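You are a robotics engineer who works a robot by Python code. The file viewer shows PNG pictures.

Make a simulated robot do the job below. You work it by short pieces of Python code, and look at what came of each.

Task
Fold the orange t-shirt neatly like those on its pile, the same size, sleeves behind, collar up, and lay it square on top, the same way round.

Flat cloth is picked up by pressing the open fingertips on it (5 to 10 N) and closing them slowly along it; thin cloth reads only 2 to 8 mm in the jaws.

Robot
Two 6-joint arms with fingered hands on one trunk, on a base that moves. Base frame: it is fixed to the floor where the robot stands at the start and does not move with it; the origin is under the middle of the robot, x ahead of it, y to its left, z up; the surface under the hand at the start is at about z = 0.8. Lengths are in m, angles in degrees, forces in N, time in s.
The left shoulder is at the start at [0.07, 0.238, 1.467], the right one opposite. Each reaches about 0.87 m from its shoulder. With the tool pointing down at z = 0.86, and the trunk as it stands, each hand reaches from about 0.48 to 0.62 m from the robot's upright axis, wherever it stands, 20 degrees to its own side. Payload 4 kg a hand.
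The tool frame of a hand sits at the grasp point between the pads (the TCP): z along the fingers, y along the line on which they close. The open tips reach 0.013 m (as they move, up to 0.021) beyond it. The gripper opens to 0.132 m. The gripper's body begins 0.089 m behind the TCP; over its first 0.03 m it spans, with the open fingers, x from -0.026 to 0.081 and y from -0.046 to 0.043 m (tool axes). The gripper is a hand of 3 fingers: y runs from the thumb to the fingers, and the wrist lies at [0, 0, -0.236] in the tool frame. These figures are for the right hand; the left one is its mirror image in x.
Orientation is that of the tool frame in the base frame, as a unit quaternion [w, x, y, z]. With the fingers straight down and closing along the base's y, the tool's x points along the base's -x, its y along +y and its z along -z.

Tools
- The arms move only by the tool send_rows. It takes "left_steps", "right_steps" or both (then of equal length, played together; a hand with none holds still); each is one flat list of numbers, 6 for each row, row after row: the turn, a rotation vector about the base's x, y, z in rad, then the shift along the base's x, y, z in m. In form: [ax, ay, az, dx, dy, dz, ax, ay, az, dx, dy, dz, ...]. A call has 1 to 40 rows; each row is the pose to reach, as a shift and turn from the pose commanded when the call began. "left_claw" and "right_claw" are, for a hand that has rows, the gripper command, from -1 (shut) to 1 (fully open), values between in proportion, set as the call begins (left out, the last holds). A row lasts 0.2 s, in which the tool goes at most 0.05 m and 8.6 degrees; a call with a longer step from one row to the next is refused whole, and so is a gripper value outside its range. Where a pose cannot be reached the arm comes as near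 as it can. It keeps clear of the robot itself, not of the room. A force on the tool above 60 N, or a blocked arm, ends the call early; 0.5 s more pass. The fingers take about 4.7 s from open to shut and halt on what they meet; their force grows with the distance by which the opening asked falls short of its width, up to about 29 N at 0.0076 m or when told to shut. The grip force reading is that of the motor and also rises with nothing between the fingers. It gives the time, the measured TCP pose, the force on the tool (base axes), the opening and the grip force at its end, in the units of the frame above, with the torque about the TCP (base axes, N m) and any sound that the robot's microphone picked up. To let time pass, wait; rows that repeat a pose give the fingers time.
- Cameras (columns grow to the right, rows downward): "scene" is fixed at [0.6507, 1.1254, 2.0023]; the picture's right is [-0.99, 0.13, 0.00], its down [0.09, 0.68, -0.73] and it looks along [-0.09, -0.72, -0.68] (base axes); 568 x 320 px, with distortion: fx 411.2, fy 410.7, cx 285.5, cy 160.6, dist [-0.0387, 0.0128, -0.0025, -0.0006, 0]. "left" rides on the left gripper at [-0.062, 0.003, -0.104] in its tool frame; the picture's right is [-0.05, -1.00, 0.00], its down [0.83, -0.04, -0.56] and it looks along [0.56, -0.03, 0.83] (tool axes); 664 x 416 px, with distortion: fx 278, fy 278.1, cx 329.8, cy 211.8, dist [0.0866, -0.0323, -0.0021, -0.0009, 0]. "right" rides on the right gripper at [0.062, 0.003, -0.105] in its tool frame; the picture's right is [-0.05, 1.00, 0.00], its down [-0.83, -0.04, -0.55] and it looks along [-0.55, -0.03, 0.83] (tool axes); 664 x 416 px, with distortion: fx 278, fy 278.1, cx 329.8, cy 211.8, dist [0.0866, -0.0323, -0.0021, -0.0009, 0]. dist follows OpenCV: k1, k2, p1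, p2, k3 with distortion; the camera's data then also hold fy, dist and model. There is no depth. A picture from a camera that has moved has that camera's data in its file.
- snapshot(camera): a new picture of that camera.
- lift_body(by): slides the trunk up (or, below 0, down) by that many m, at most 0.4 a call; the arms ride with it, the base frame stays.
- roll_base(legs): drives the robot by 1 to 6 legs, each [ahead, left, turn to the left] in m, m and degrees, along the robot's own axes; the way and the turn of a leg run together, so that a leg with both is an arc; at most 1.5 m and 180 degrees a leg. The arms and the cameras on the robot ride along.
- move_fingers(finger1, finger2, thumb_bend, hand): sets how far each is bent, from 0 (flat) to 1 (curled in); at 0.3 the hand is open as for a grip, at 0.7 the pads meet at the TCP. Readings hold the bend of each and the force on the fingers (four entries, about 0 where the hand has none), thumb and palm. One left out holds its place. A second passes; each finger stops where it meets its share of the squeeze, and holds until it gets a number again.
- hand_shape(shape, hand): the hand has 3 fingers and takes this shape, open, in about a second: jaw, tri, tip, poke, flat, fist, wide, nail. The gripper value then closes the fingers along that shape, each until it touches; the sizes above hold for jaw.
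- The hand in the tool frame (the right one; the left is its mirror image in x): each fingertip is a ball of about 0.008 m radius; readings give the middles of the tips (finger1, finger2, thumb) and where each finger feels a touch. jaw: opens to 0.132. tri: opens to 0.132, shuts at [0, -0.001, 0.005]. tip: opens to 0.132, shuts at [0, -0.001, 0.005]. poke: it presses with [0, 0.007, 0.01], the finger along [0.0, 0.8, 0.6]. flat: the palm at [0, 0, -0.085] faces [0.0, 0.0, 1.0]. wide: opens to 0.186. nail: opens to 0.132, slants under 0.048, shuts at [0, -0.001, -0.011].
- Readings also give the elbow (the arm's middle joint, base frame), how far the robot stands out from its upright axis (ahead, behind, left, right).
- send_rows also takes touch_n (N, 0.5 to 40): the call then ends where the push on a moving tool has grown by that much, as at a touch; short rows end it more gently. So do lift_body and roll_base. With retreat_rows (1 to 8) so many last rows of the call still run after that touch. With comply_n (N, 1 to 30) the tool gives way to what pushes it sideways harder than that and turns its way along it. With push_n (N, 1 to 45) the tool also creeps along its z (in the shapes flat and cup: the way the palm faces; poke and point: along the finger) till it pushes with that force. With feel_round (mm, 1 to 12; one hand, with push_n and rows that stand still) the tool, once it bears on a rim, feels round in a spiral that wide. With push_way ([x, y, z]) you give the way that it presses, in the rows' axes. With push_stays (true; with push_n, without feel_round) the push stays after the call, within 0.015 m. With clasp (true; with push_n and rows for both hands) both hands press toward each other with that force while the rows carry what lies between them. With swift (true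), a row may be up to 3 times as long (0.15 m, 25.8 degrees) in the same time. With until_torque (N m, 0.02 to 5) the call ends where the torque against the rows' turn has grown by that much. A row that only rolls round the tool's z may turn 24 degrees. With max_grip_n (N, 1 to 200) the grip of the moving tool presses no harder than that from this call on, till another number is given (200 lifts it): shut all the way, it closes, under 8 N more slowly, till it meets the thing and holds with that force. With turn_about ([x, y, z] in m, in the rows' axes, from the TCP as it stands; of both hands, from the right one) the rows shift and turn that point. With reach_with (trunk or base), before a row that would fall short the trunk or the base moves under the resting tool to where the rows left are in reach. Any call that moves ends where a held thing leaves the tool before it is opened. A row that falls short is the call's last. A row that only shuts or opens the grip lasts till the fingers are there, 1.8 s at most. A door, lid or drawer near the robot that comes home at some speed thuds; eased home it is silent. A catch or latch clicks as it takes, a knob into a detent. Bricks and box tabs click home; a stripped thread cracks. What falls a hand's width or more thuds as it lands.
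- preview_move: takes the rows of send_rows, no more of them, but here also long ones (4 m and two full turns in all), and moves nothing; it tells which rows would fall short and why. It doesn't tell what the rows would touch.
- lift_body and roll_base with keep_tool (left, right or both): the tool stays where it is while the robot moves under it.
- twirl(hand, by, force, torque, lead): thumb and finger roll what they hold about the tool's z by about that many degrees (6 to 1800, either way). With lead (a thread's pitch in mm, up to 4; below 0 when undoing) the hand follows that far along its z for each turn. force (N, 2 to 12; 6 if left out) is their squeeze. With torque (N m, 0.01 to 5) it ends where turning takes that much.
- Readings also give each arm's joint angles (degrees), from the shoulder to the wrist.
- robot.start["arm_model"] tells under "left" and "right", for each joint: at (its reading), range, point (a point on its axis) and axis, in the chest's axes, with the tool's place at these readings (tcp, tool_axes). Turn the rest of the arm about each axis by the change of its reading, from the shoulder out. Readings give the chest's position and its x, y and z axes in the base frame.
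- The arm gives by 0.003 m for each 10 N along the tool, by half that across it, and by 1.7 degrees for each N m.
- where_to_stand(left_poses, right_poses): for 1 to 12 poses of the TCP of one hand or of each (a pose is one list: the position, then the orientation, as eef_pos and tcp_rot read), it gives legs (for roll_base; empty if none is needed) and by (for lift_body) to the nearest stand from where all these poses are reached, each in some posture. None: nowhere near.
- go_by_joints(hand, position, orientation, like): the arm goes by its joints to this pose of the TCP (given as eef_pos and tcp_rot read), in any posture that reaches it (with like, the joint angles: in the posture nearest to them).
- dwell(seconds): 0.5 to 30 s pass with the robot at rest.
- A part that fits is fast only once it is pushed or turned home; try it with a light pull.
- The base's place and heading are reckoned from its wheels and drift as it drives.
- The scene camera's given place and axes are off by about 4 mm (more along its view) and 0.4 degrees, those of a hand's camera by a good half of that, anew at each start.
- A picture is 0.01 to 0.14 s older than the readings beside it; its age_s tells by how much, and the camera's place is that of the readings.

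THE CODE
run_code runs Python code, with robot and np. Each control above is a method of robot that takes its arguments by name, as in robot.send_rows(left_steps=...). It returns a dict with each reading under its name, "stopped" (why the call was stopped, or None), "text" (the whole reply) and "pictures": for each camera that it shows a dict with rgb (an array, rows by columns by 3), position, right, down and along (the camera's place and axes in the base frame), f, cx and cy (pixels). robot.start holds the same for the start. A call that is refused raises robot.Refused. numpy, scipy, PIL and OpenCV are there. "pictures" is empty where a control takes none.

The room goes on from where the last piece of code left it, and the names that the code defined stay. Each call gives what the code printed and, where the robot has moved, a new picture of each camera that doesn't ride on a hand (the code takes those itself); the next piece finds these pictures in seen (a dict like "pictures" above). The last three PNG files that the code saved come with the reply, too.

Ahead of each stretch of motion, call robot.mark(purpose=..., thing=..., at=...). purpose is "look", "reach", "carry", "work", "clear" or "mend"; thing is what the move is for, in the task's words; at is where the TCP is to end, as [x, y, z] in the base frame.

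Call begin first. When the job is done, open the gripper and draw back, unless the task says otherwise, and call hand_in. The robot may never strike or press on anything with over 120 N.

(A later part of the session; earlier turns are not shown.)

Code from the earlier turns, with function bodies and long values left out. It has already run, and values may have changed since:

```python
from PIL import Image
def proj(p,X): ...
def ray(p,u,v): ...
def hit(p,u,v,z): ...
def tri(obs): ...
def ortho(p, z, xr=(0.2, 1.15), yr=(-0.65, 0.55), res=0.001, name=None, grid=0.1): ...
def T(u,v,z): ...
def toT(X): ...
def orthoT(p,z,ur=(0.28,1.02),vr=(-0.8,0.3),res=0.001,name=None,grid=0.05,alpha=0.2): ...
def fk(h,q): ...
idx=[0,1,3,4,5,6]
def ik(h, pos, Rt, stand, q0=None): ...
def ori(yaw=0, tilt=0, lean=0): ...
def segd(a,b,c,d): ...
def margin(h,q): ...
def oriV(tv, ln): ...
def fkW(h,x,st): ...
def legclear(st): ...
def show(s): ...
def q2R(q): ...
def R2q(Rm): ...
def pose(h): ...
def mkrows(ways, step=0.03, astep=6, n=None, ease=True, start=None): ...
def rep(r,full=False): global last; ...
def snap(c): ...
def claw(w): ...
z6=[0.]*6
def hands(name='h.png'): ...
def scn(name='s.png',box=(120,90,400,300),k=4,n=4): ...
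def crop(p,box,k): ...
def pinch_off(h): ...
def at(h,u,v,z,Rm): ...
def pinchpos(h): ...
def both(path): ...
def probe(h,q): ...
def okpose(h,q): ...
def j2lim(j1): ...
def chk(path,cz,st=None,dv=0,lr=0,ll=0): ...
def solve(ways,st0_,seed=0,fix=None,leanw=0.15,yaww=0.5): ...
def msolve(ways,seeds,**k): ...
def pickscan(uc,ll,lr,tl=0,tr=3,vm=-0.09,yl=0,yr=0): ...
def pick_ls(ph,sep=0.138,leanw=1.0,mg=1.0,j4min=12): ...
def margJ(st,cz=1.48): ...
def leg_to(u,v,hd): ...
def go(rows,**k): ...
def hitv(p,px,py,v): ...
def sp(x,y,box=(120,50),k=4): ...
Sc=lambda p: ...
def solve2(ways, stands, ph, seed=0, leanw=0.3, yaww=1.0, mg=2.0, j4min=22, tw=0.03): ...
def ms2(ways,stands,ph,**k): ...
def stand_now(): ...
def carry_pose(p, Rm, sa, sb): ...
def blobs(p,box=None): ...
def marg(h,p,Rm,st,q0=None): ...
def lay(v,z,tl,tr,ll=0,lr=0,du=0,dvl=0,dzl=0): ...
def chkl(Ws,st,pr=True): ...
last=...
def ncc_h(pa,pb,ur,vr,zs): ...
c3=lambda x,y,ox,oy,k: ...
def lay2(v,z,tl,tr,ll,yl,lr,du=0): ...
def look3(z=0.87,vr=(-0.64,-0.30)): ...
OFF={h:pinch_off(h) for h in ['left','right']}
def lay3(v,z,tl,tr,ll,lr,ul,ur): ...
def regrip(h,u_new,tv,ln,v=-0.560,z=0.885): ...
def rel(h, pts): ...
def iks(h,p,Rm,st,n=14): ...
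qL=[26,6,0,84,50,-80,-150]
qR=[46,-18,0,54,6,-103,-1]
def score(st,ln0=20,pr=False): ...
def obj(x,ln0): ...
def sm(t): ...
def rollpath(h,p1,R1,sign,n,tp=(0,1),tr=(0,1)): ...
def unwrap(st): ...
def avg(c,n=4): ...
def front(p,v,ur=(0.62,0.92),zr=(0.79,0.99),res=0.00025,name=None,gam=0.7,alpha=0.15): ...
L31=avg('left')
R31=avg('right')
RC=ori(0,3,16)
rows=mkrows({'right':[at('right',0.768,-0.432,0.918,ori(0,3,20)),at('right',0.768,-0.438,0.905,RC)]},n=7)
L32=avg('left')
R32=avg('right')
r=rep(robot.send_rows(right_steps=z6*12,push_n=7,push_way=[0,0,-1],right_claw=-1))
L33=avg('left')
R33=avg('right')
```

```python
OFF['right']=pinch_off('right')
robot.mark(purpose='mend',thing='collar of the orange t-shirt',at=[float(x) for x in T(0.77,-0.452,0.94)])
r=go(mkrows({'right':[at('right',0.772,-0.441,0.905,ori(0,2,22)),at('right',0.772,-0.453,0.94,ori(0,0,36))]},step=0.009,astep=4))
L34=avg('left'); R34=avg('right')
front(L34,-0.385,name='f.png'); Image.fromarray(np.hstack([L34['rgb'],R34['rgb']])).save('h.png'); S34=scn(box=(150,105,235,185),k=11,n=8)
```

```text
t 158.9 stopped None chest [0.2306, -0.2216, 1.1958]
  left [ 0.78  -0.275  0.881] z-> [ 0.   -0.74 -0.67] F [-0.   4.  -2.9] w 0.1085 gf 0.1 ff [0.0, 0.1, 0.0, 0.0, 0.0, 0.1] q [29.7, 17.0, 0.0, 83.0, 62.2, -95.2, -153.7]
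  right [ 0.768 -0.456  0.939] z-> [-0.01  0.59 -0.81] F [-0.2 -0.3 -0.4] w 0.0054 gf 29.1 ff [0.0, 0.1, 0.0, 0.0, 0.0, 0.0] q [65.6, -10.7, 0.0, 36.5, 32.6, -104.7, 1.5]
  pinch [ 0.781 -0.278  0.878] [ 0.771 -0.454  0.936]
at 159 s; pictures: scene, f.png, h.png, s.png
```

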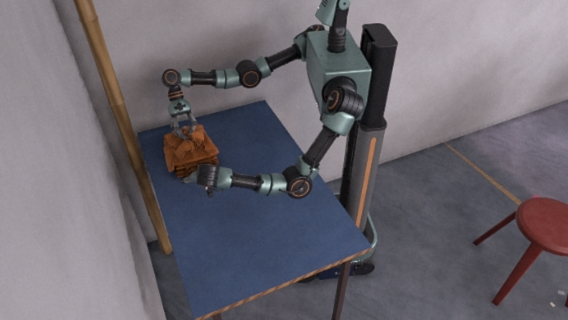

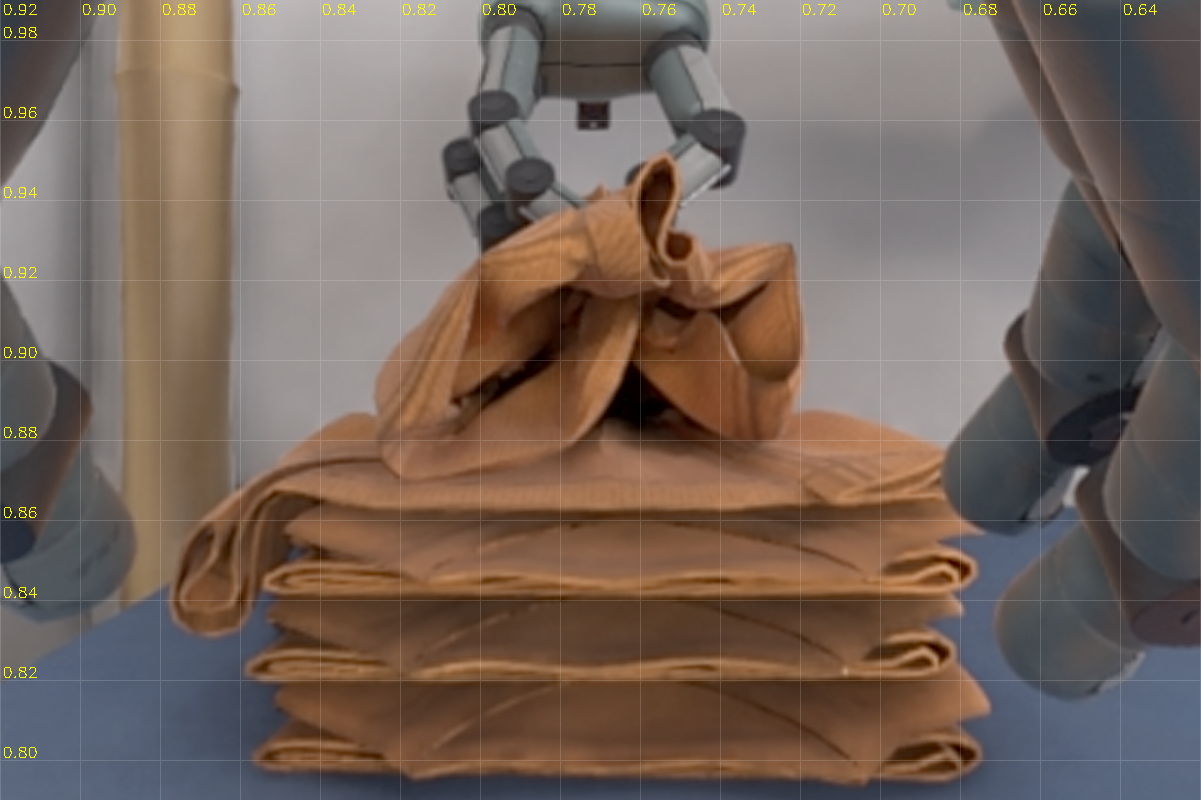

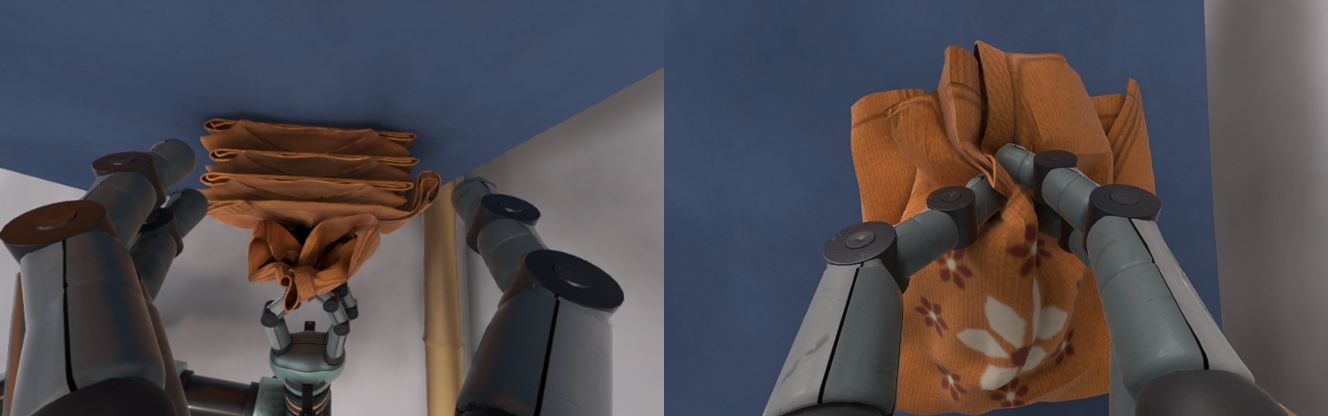

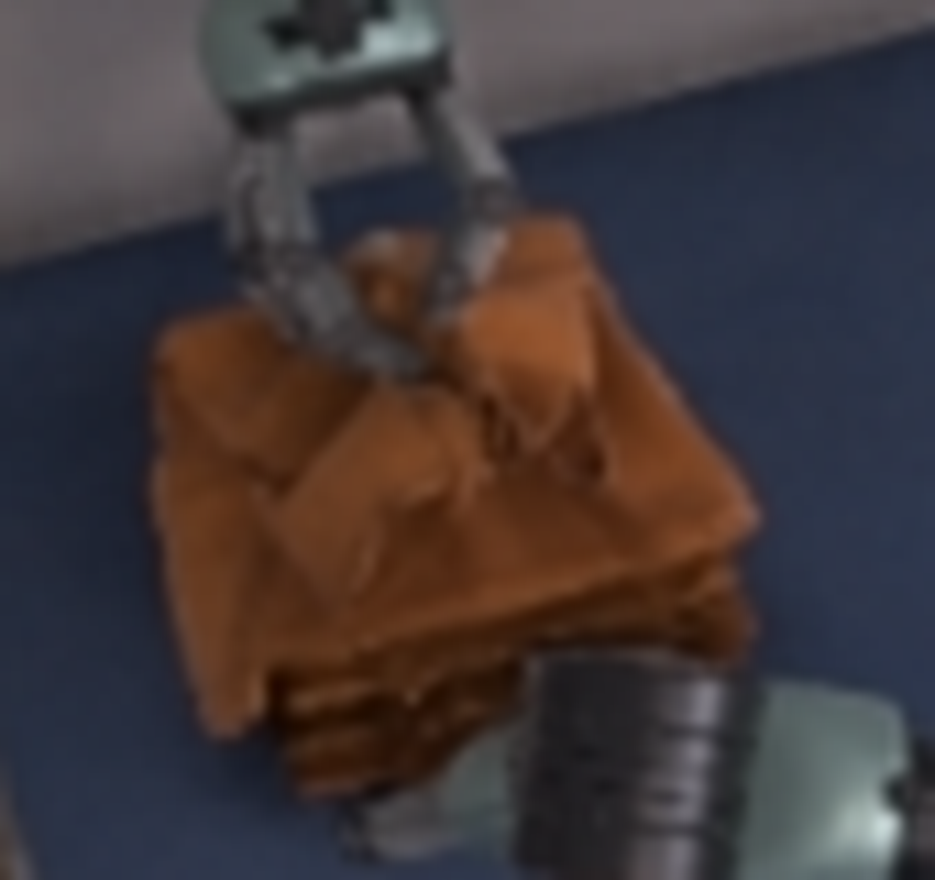

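```python
L34=avg('left',8); R34=avg('right',8)
front(L34,-0.41,ur=(0.67,0.89),zr=(0.82,0.96),res=0.00016,name='f.png',gam=0.6)
orthoT(R34,0.868,ur=(0.62,0.92),vr=(-0.62,-0.32),res=0.0003,grid=0.02,alpha=0.12,name='o1.png')
orthoT(Sc(S34),0.868,ur=(0.62,0.92),vr=(-0.62,-0.32),res=0.0004,grid=0.02,alpha=0.12,name='o2.png');
```

```text
at 159 s; pictures: f.png, o1.png, o2.png
```

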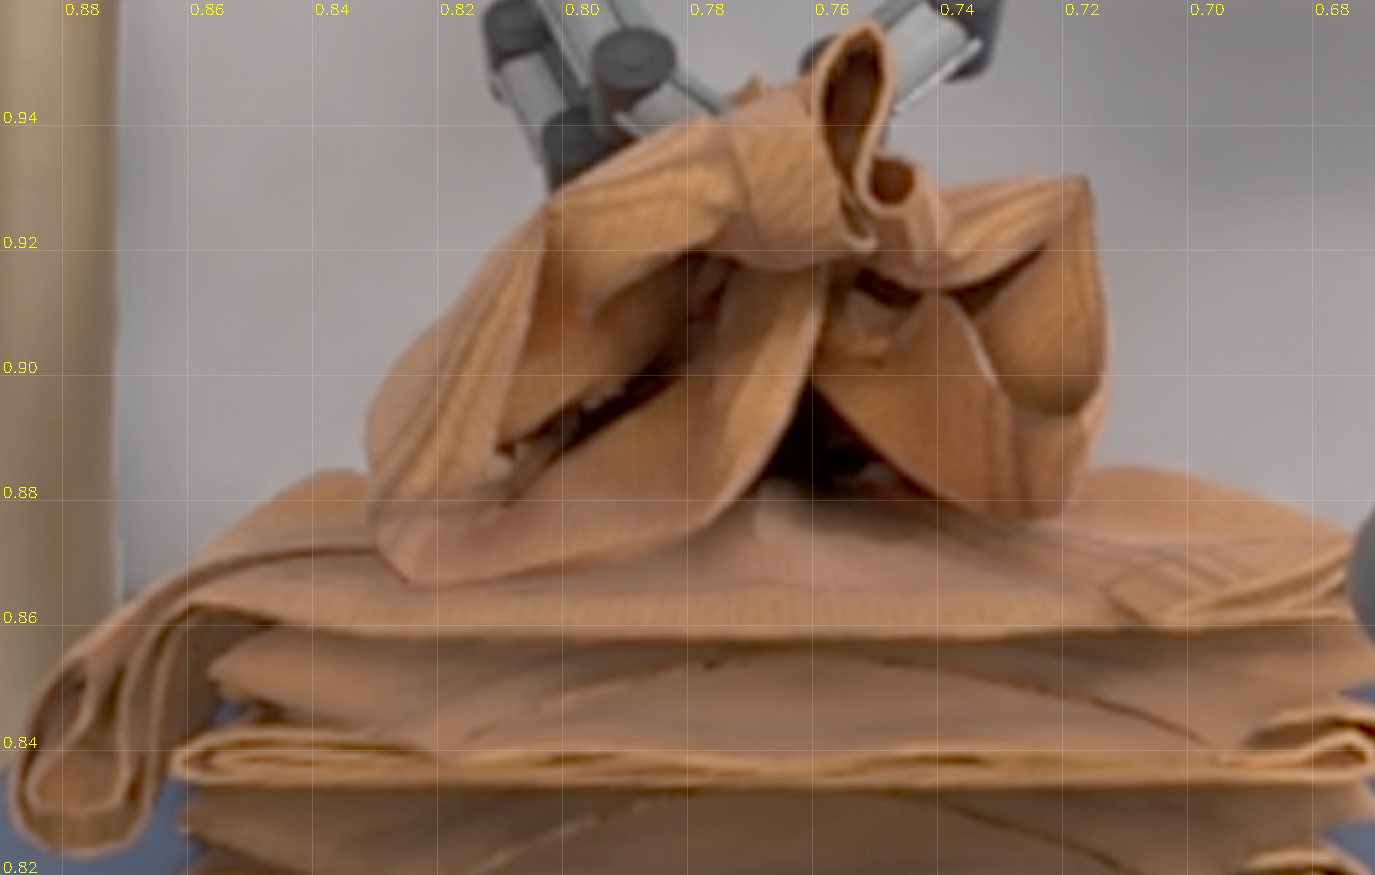

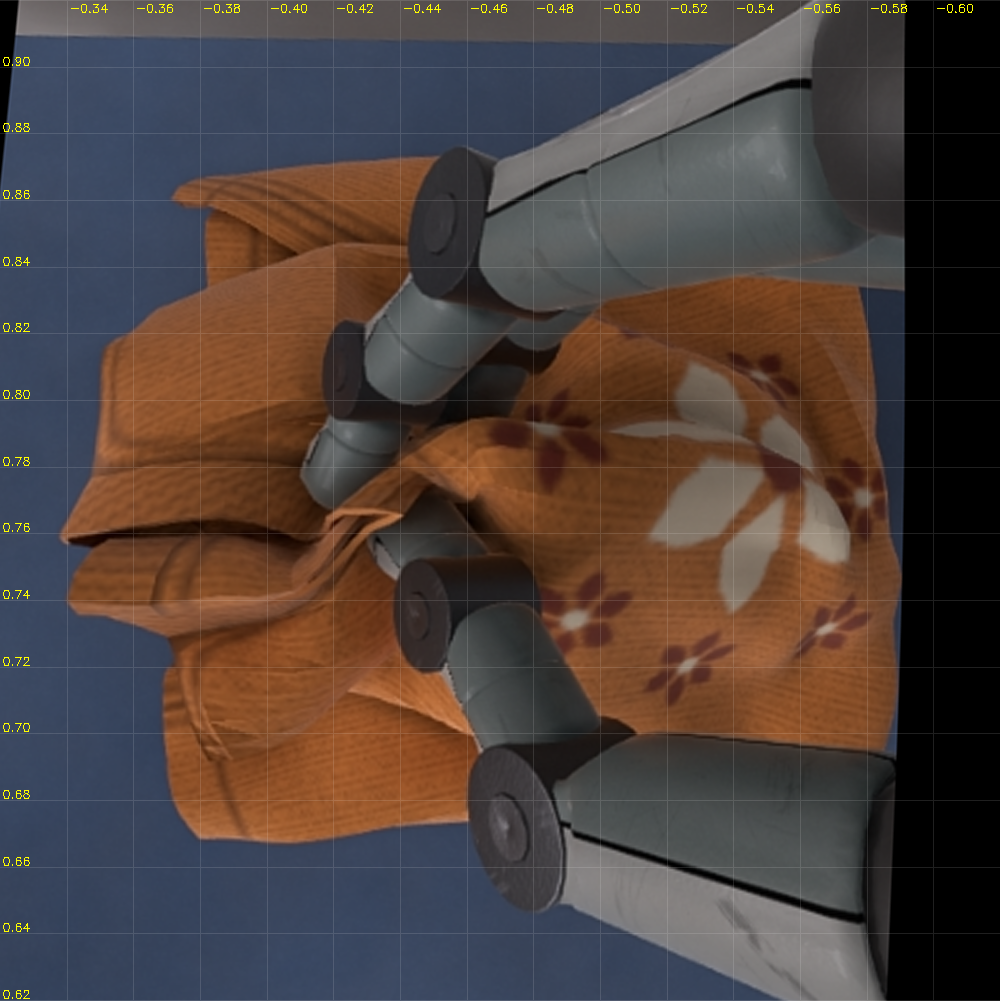

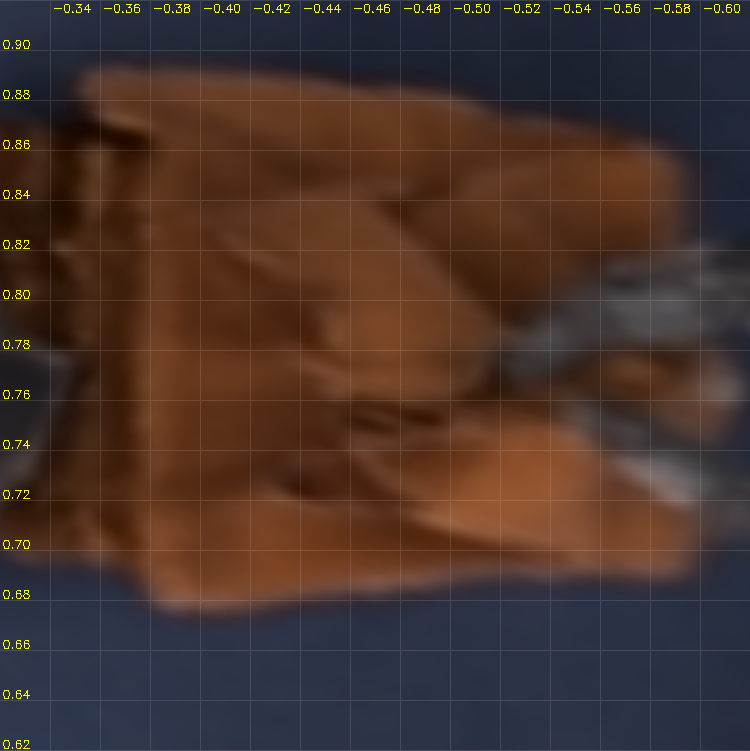

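```python
def tipat(h,k,u,v,z,Rm,w):
    # TCP pose that puts fingertip k (0,1 fingers; 2 thumb) at (u,v,z) for opening w
    sx=-1 if h=='left' else 1
    t=[np.array([0.012*sx,0.008+w/2,0.0055]),np.array([-0.012*sx,0.008+w/2,0.005]),np.array([0,-0.009-w/2,0.004])][k]
    return T(u,v,z)-Rm@t,Rm
def tips(h):
    p,Rm=pose(h); return np.array([toT(p+Rm@np.array(t)) for t in last[h+'_fingertips']])
RL=ori(175,0,45); wL=0.03
for pp in [(0.85,-0.412,0.895),(0.85,-0.412,0.875),(0.78,-0.41,0.875)]:
    q,e,m,pts=marg('left',*tipat('left',0,*pp,RL,wL),stand_now(),qL); print(q[idx].round(0),round(e),round(m,1))
robot.mark(purpose='mend',thing='far hem flap of the orange t-shirt',at=[float(x) for x in tipat('left',0,0.85,-0.412,0.878,RL,wL)[0]])
rows=mkrows({'left':[tipat('left',0,0.83,-0.32,0.893,ori(177,0,46),wL),tipat('left',0,0.851,-0.408,0.893,RL,wL)],
             'right':[at('right',0.768,-0.475,0.962,ori(0,0,40)),at('right',0.765,-0.492,0.976,ori(0,0,42))]},step=0.016,astep=4)
r=go(rows,left_claw=claw(wL)); print(tips('left'))
L35=avg('left'); R35=avg('right')
front(L35,-0.41,name='f.png',ur=(0.70,0.92),zr=(0.80,0.98),res=0.0002); Image.fromarray(np.hstack([L35['rgb'],R35['rgb']])).save('h.png')
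orthoT(R35,0.868,ur=(0.62,0.92),vr=(-0.62,-0.32),res=0.0003,grid=0.02,alpha=0.12,name='o1.png');
```

```text
[  69.   -0.   19.   44.  -79. -172.] 4 21.0
[  67.   -1.   21.   44.  -78. -172.] 6 20.5
[  47.   -2.   58.   42.  -92. -160.] 0 15.1
t 163.1 stopped None chest [0.2313, -0.222, 1.1958]
  left [ 0.874 -0.414  0.904] z-> [-0.06 -0.7  -0.71] F [-0.   3.9 -2.7] w 0.0312 gf 0.0 ff [0.1, 0.0, 0.2, 0.0, 0.0, 0.0] q [68.2, 0.2, 0.0, 21.8, 44.5, -81.8, -172.1]
  right [ 0.762 -0.494  0.978] z-> [-0.    0.66 -0.75] F [ 0.1  0.1 -0.5] w 0.0053 gf 28.7 ff [0.0, 0.0, 0.0, 0.0, 0.0, 0.0] q [67.8, -5.4, 0.0, 37.4, 41.4, -109.3, 1.4]
  pinch [ 0.874 -0.417  0.901] [ 0.765 -0.492  0.976]
[[ 0.85  -0.407  0.892]
 [ 0.85  -0.424  0.909]
 [ 0.897 -0.419  0.901]]
at 163 s; pictures: scene, f.png, h.png, o1.png
```

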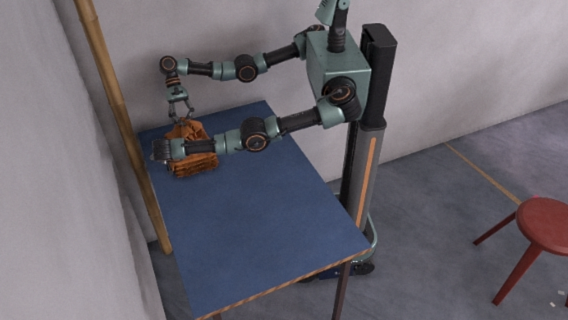

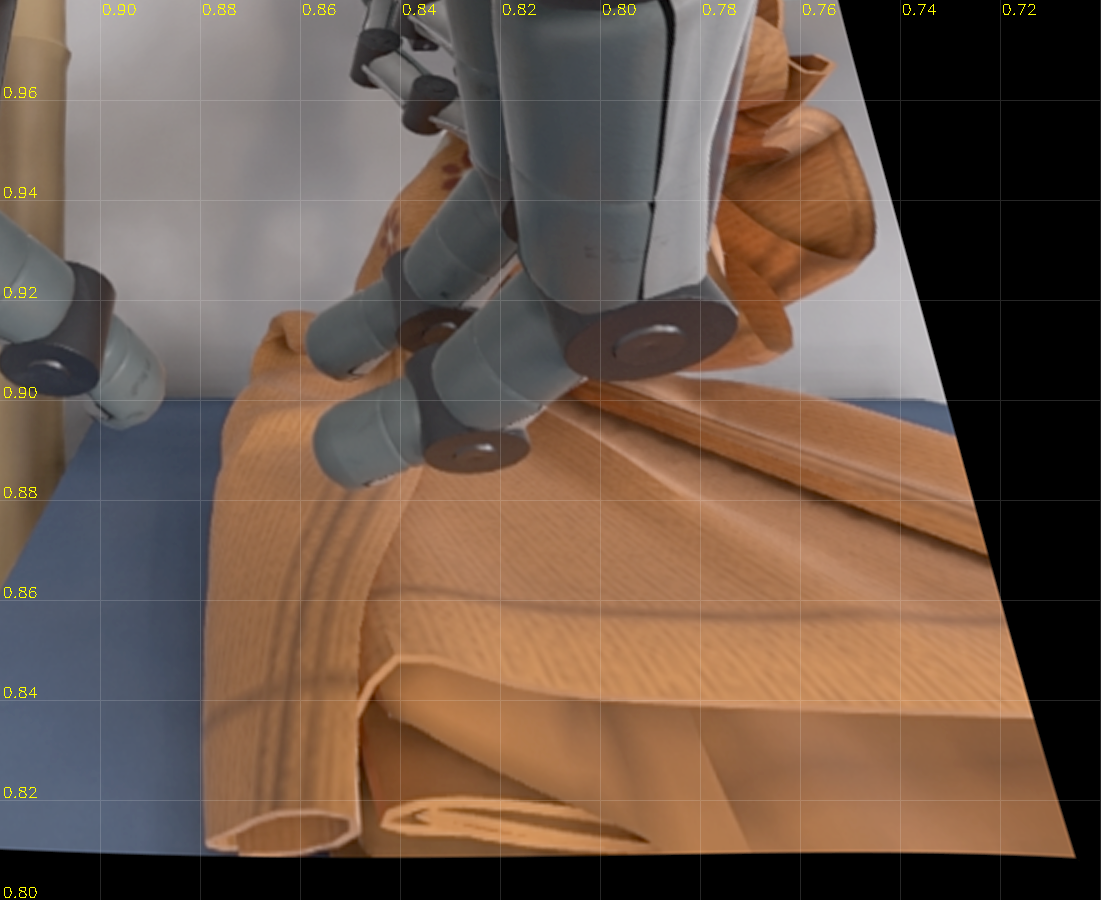

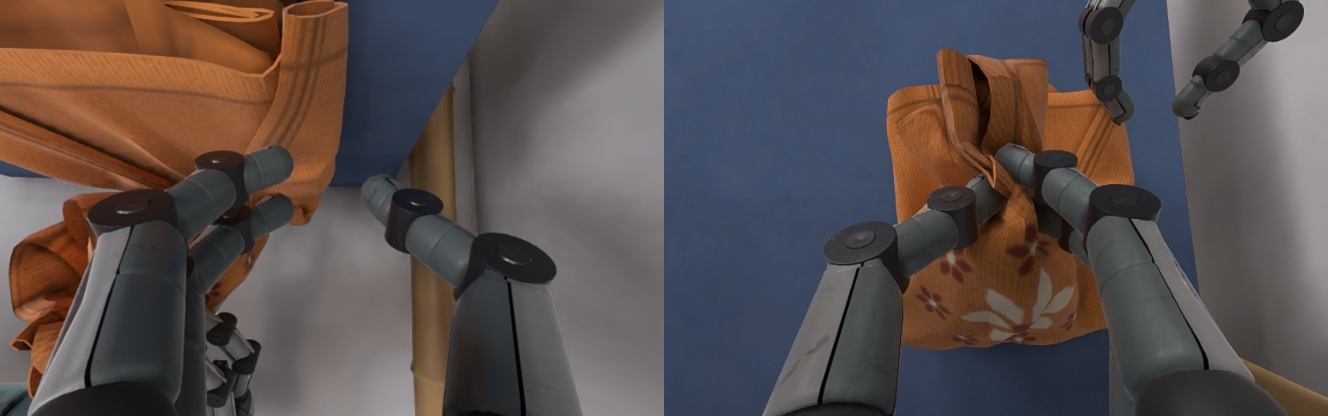

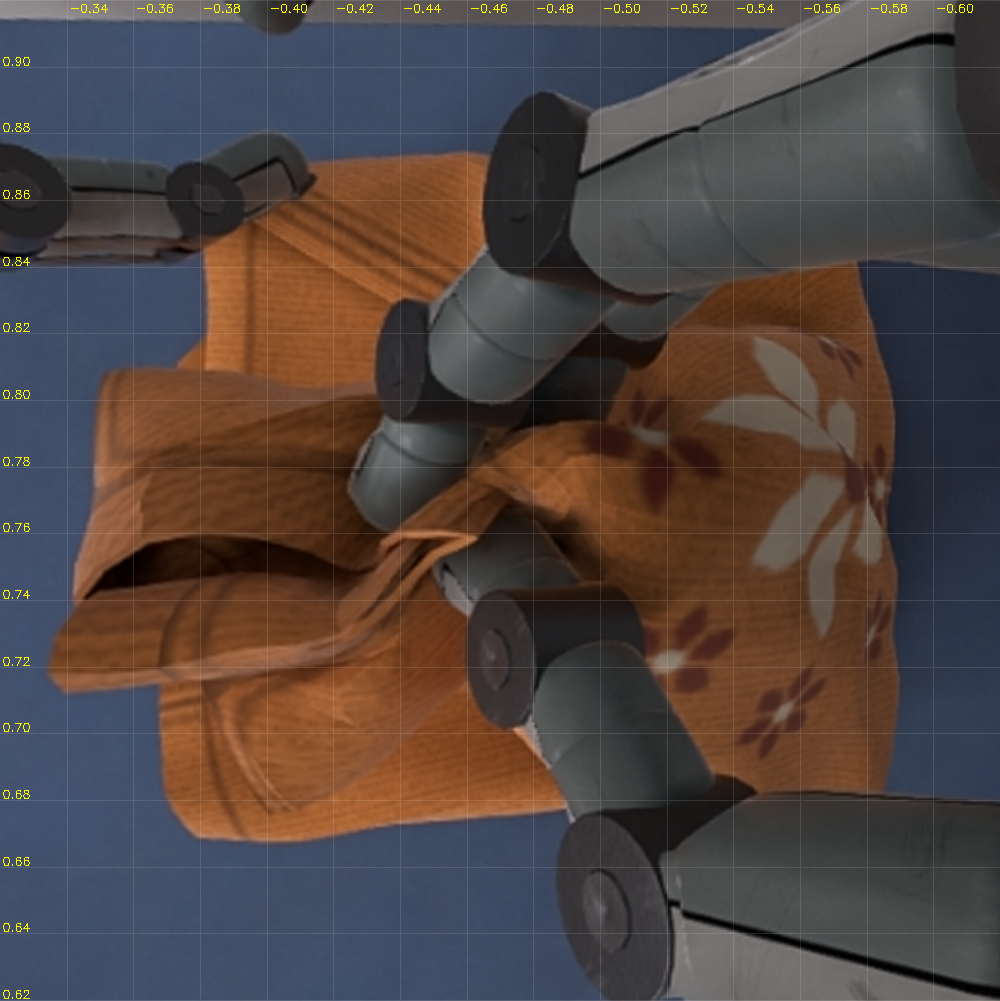

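```python
RL=ori(184,0,44)
r=go(mkrows({'left':[tipat('left',0,0.846,-0.427,0.884,RL,wL)]},step=0.01,astep=3))
r=go(rel('left',[(0,0,-0.003*i) for i in range(1,7)]),touch_n=2.0); print(tips('left'))
L36=avg('left'); R36=avg('right')
front(L36,-0.427,name='f.png',ur=(0.70,0.92),zr=(0.80,0.98),res=0.0002); Image.fromarray(np.hstack([L36['rgb'],R36['rgb']])).save('h.png')
```

```text
t 164.4 stopped None chest [0.2311, -0.2223, 1.1958]
  left [ 0.869 -0.431  0.897] z-> [ 0.05 -0.69 -0.72] F [ 0.2  4.1 -2.7] w 0.0312 gf 0.1 ff [0.1, 0.1, 0.1, 0.0, 0.1, 0.0] q [56.7, -2.5, 0.0, 43.1, 39.1, -81.9, -157.1]
  right [ 0.762 -0.494  0.978] z-> [-0.    0.66 -0.75] F [-0.1 -0.2 -0.4] w 0.0053 gf 29.1 ff [0.0, 0.1, 0.0, 0.0, 0.0, 0.0] q [67.9, -5.4, 0.0, 37.3, 41.4, -109.3, 1.4]
  pinch [ 0.869 -0.434  0.894] [ 0.765 -0.492  0.976]
t 166.0 stopped stopped in row 6 (left hand): the force on the tool changed by as much as was asked; the commanded pose now lies on the row's line, as far along as the tool got chest [0.2307, -0.2222, 1.1958]
  left [ 0.869 -0.43   0.887] z-> [ 0.05 -0.69 -0.72] F [-0.  -0.1  1.8] w 0.0306 gf 0.0 ff [0.0, 0.0, 0.0, 0.0, 0.0, 0.1] q [56.7, -2.4, 0.0, 41.2, 39.4, -80.5, -158.3]
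  right [ 0.762 -0.494  0.979] z-> [ 0.    0.67 -0.75] F [-0.2 -0.  -0.4] w 0.0053 gf 29.4 ff [0.1, 0.0, 0.0, 0.0, 0.0, 0.1] q [67.9, -5.4, 0.0, 37.3, 41.4, -109.2, 1.4]
  pinch [ 0.869 -0.433  0.884] [ 0.765 -0.492  0.976]
[[ 0.845 -0.426  0.875]
 [ 0.847 -0.444  0.892]
 [ 0.893 -0.431  0.883]]
at 166 s; pictures: scene, f.png, h.png
```

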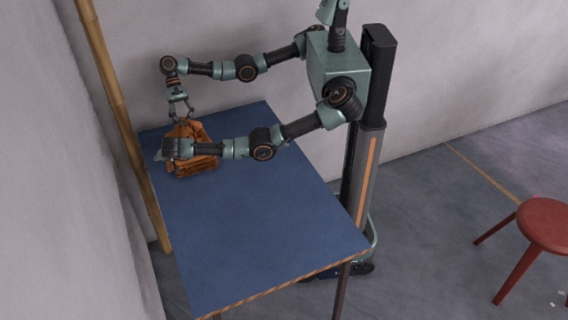

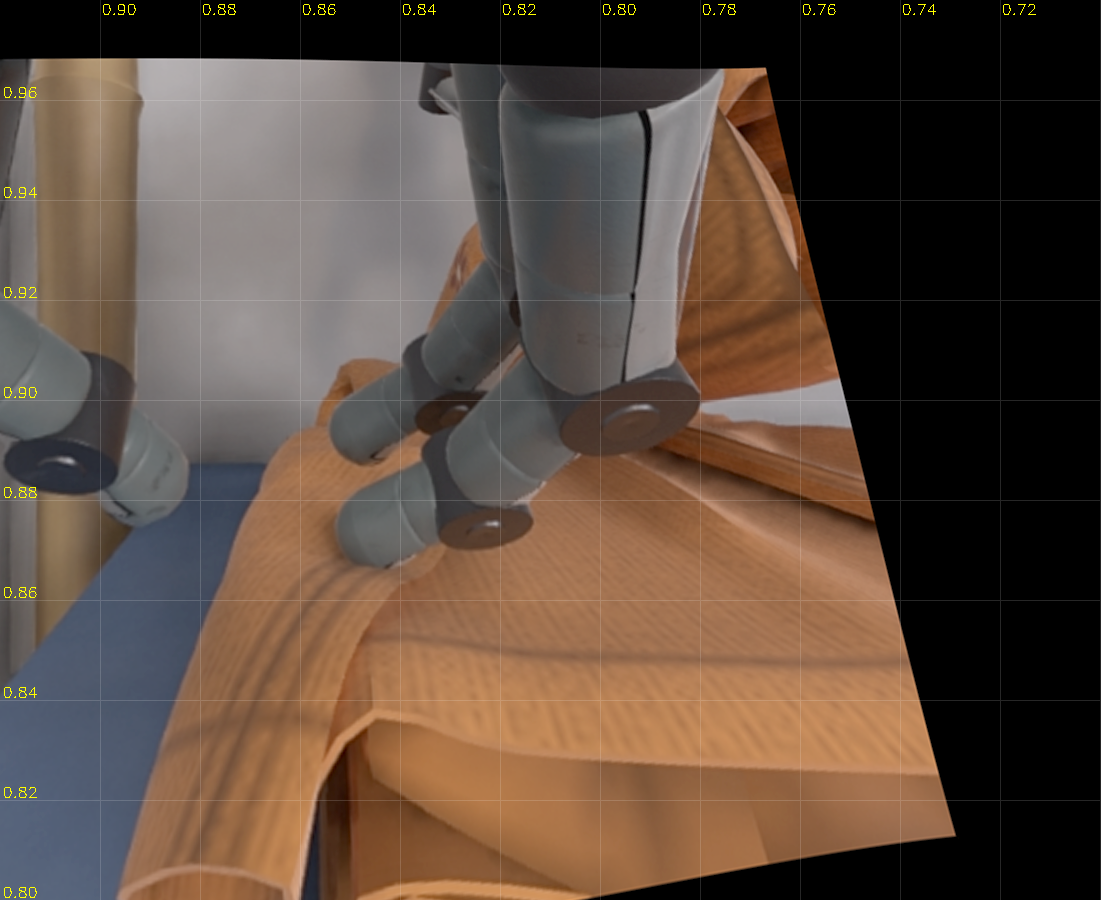

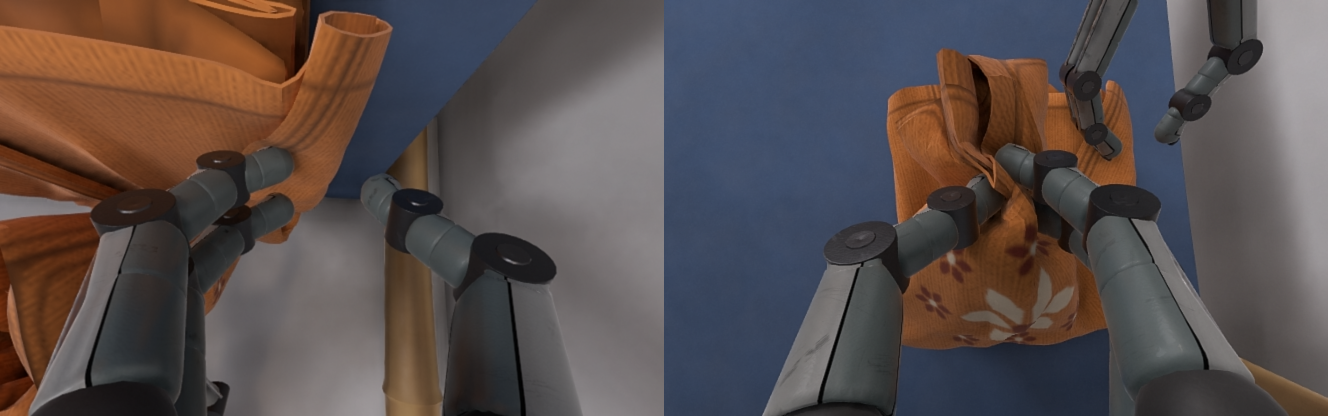

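```python
r=go(rel('left',[(-0.002,0.001,0.0006),(-0.007,0.0005,0.0008),(-0.014,0,0.0008),(-0.022,-0.001,0.0008),(-0.028,-0.002,0.0008)])); print(tips('left'))
L37=avg('left'); R37=avg('right')
front(L37,-0.427,name='f.png',ur=(0.70,0.92),zr=(0.80,0.98),res=0.0002); Image.fromarray(np.hstack([L37['rgb'],R37['rgb']])).save('h.png')
```

```text
t 167.6 stopped None chest [0.2311, -0.2221, 1.1958]
  left [ 0.841 -0.432  0.887] z-> [ 0.05 -0.69 -0.72] F [0.4 0.2 0.5] w 0.0307 gf 0.2 ff [0.0, 0.1, 0.0, 0.0, 0.1, 0.0] q [49.1, -3.7, 0.0, 55.5, 37.6, -85.3, -153.7]
  right [ 0.762 -0.494  0.978] z-> [-0.    0.66 -0.75] F [ 0.1 -0.  -0.3] w 0.0053 gf 29.1 ff [0.0, 0.0, 0.1, 0.0, 0.0, 0.0] q [67.9, -5.4, 0.0, 37.3, 41.4, -109.3, 1.4]
  pinch [ 0.842 -0.435  0.884] [ 0.765 -0.492  0.976]
[[ 0.817 -0.428  0.875]
 [ 0.819 -0.445  0.892]
 [ 0.865 -0.433  0.884]]
at 168 s; pictures: scene, f.png, h.png
```

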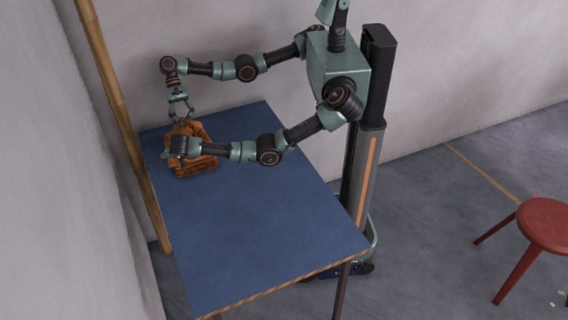

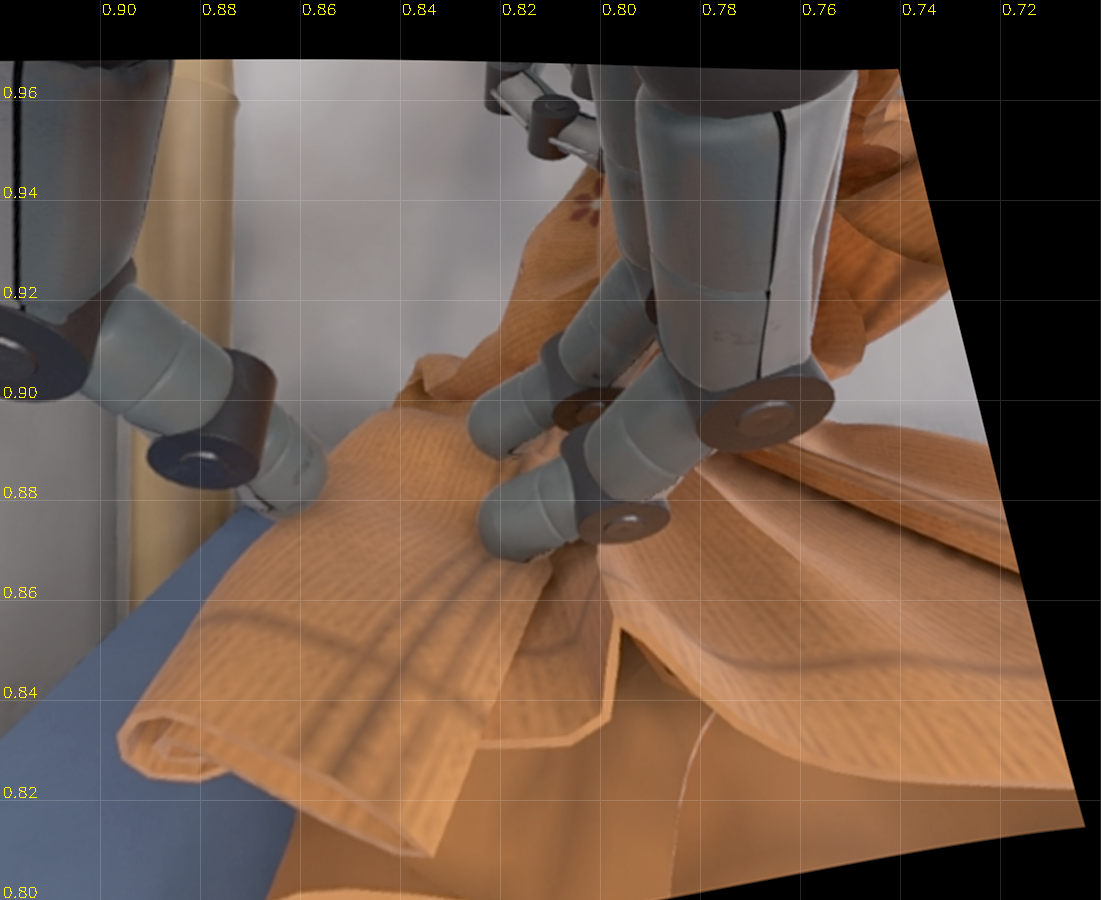

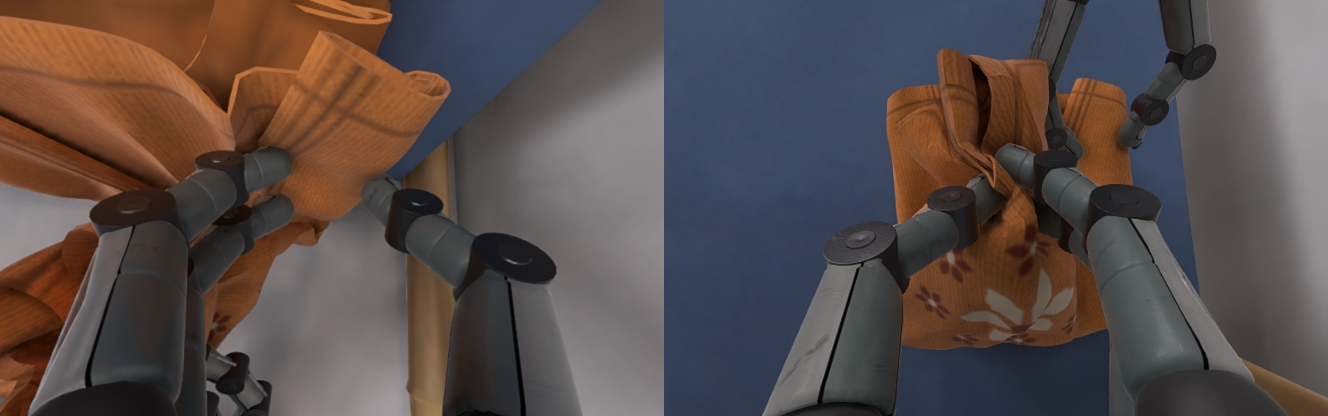

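```python
for nm,a,b in [('fold corner',(448,86),(459,92)),('seam corner',(322,32),(412,79))]:
    X,e=tri([(L37,*a),(R37,*b)]); print(nm,toT(X),e)
S37=scn(box=(150,105,235,185),k=11,n=8)
orthoT(R37,0.872,ur=(0.62,0.92),vr=(-0.62,-0.32),res=0.0003,grid=0.02,alpha=0.12,name='o1.png')
orthoT(L37,0.870,ur=(0.68,0.92),vr=(-0.56,-0.34),res=0.0003,grid=0.02,alpha=0.12,name='o2.png');
```

```text
fold corner [ 0.872 -0.385  0.865] [array([4.1, 1.9]), array([-1.7,  0.7])]
seam corner [ 0.834 -0.37   0.866] [array([4.5, 2.1]), array([-1.3,  0.1])]
at 168 s; pictures: s.png, o1.png, o2.png
```

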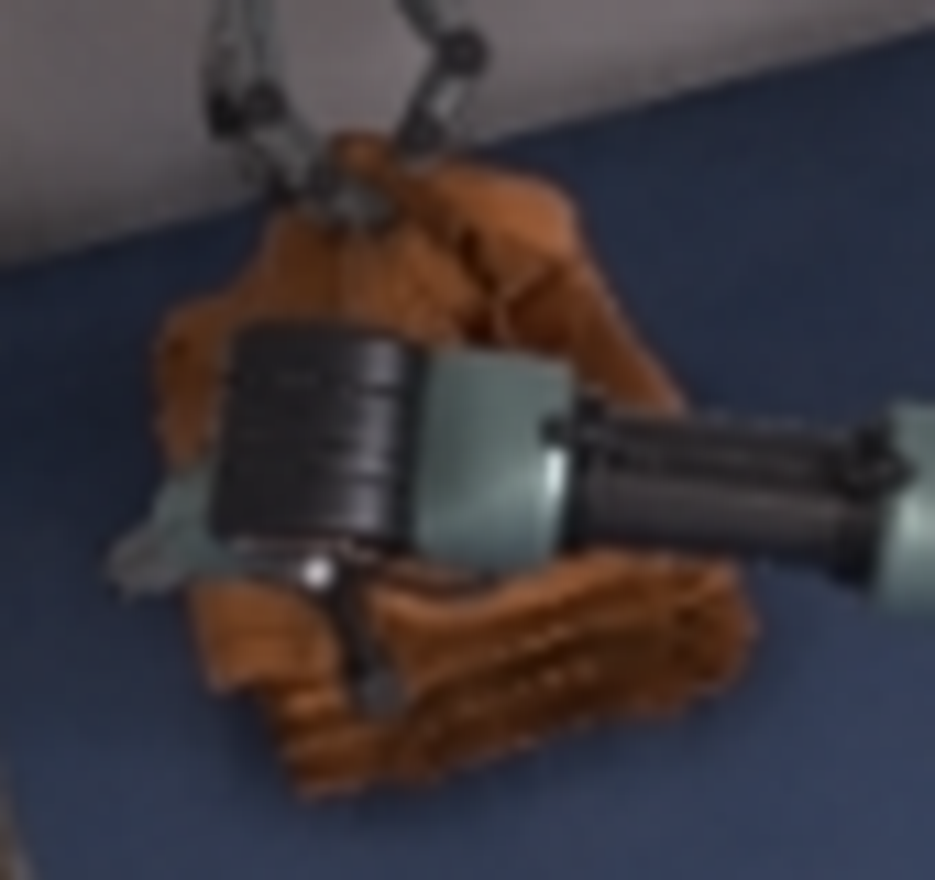

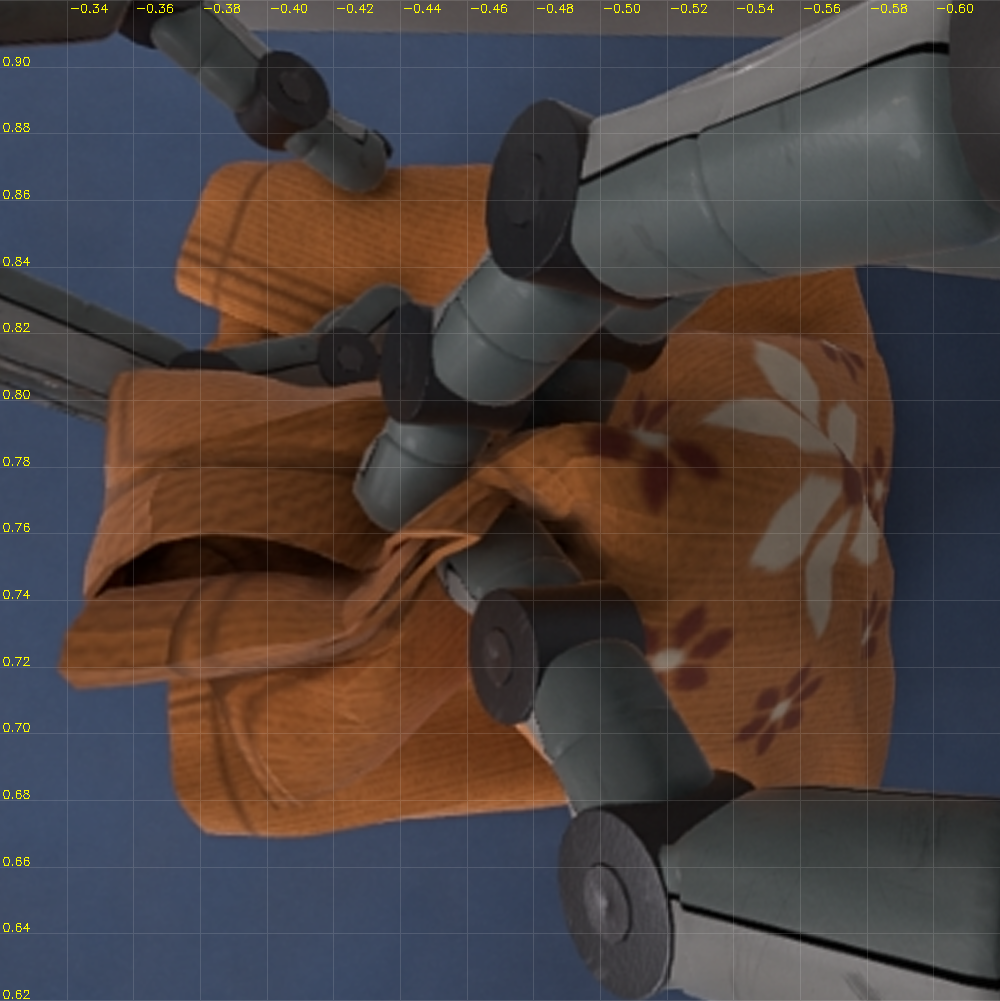

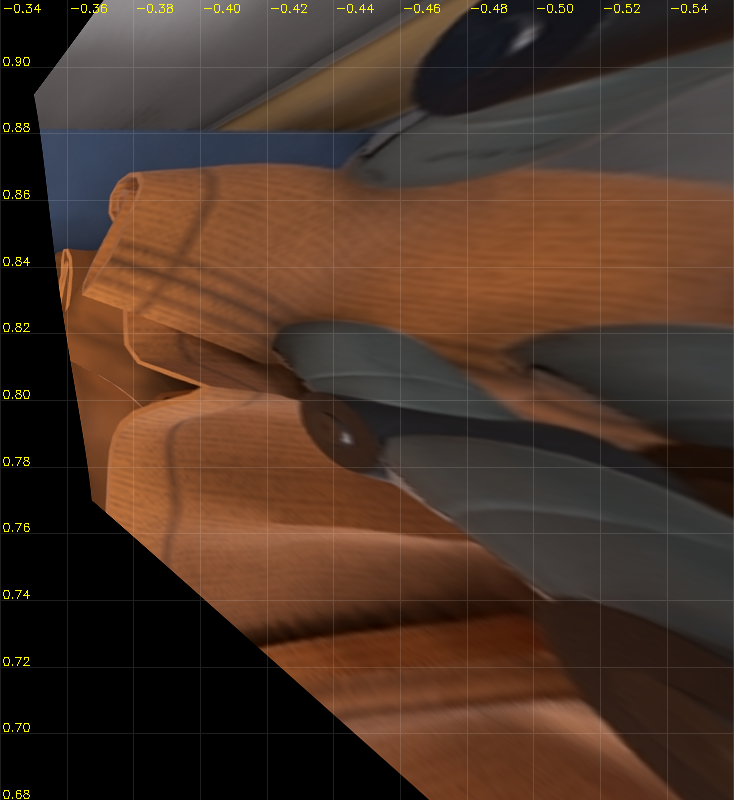

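```python
r=go(rel('left',[(-0.004,0,-0.0003),(-0.010,-0.0005,-0.0003),(-0.016,-0.001,-0.0003),(-0.021,-0.0015,-0.0003)])); print(tips('left'))
L38=avg('left'); R38=avg('right')
front(L38,-0.40,name='f.png',ur=(0.68,0.90),zr=(0.82,0.96),res=0.0002); Image.fromarray(np.hstack([L38['rgb'],R38['rgb']])).save('h.png')
orthoT(R38,0.872,ur=(0.62,0.92),vr=(-0.62,-0.32),res=0.0003,grid=0.02,alpha=0.12,name='o1.png');
```

```text
t 169.6 stopped None chest [0.2308, -0.2222, 1.1958]
  left [ 0.82  -0.433  0.887] z-> [ 0.05 -0.69 -0.72] F [0.2 0.2 1. ] w 0.031 gf 0.1 ff [0.0, 0.0, 0.0, 0.0, 0.1, 0.0] q [44.7, -4.8, 0.0, 63.2, 36.3, -87.9, -151.4]
  right [ 0.762 -0.494  0.978] z-> [-0.    0.66 -0.75] F [ 0.2 -0.3 -0.5] w 0.0053 gf 29.2 ff [0.1, 0.0, 0.0, 0.1, 0.0, 0.1] q [67.9, -5.4, 0.0, 37.2, 41.4, -109.2, 1.3]
  pinch [ 0.821 -0.437  0.883] [ 0.765 -0.492  0.976]
[[ 0.796 -0.431  0.874]
 [ 0.798 -0.447  0.892]
 [ 0.844 -0.434  0.884]]
at 170 s; pictures: scene, f.png, h.png, o1.png
```

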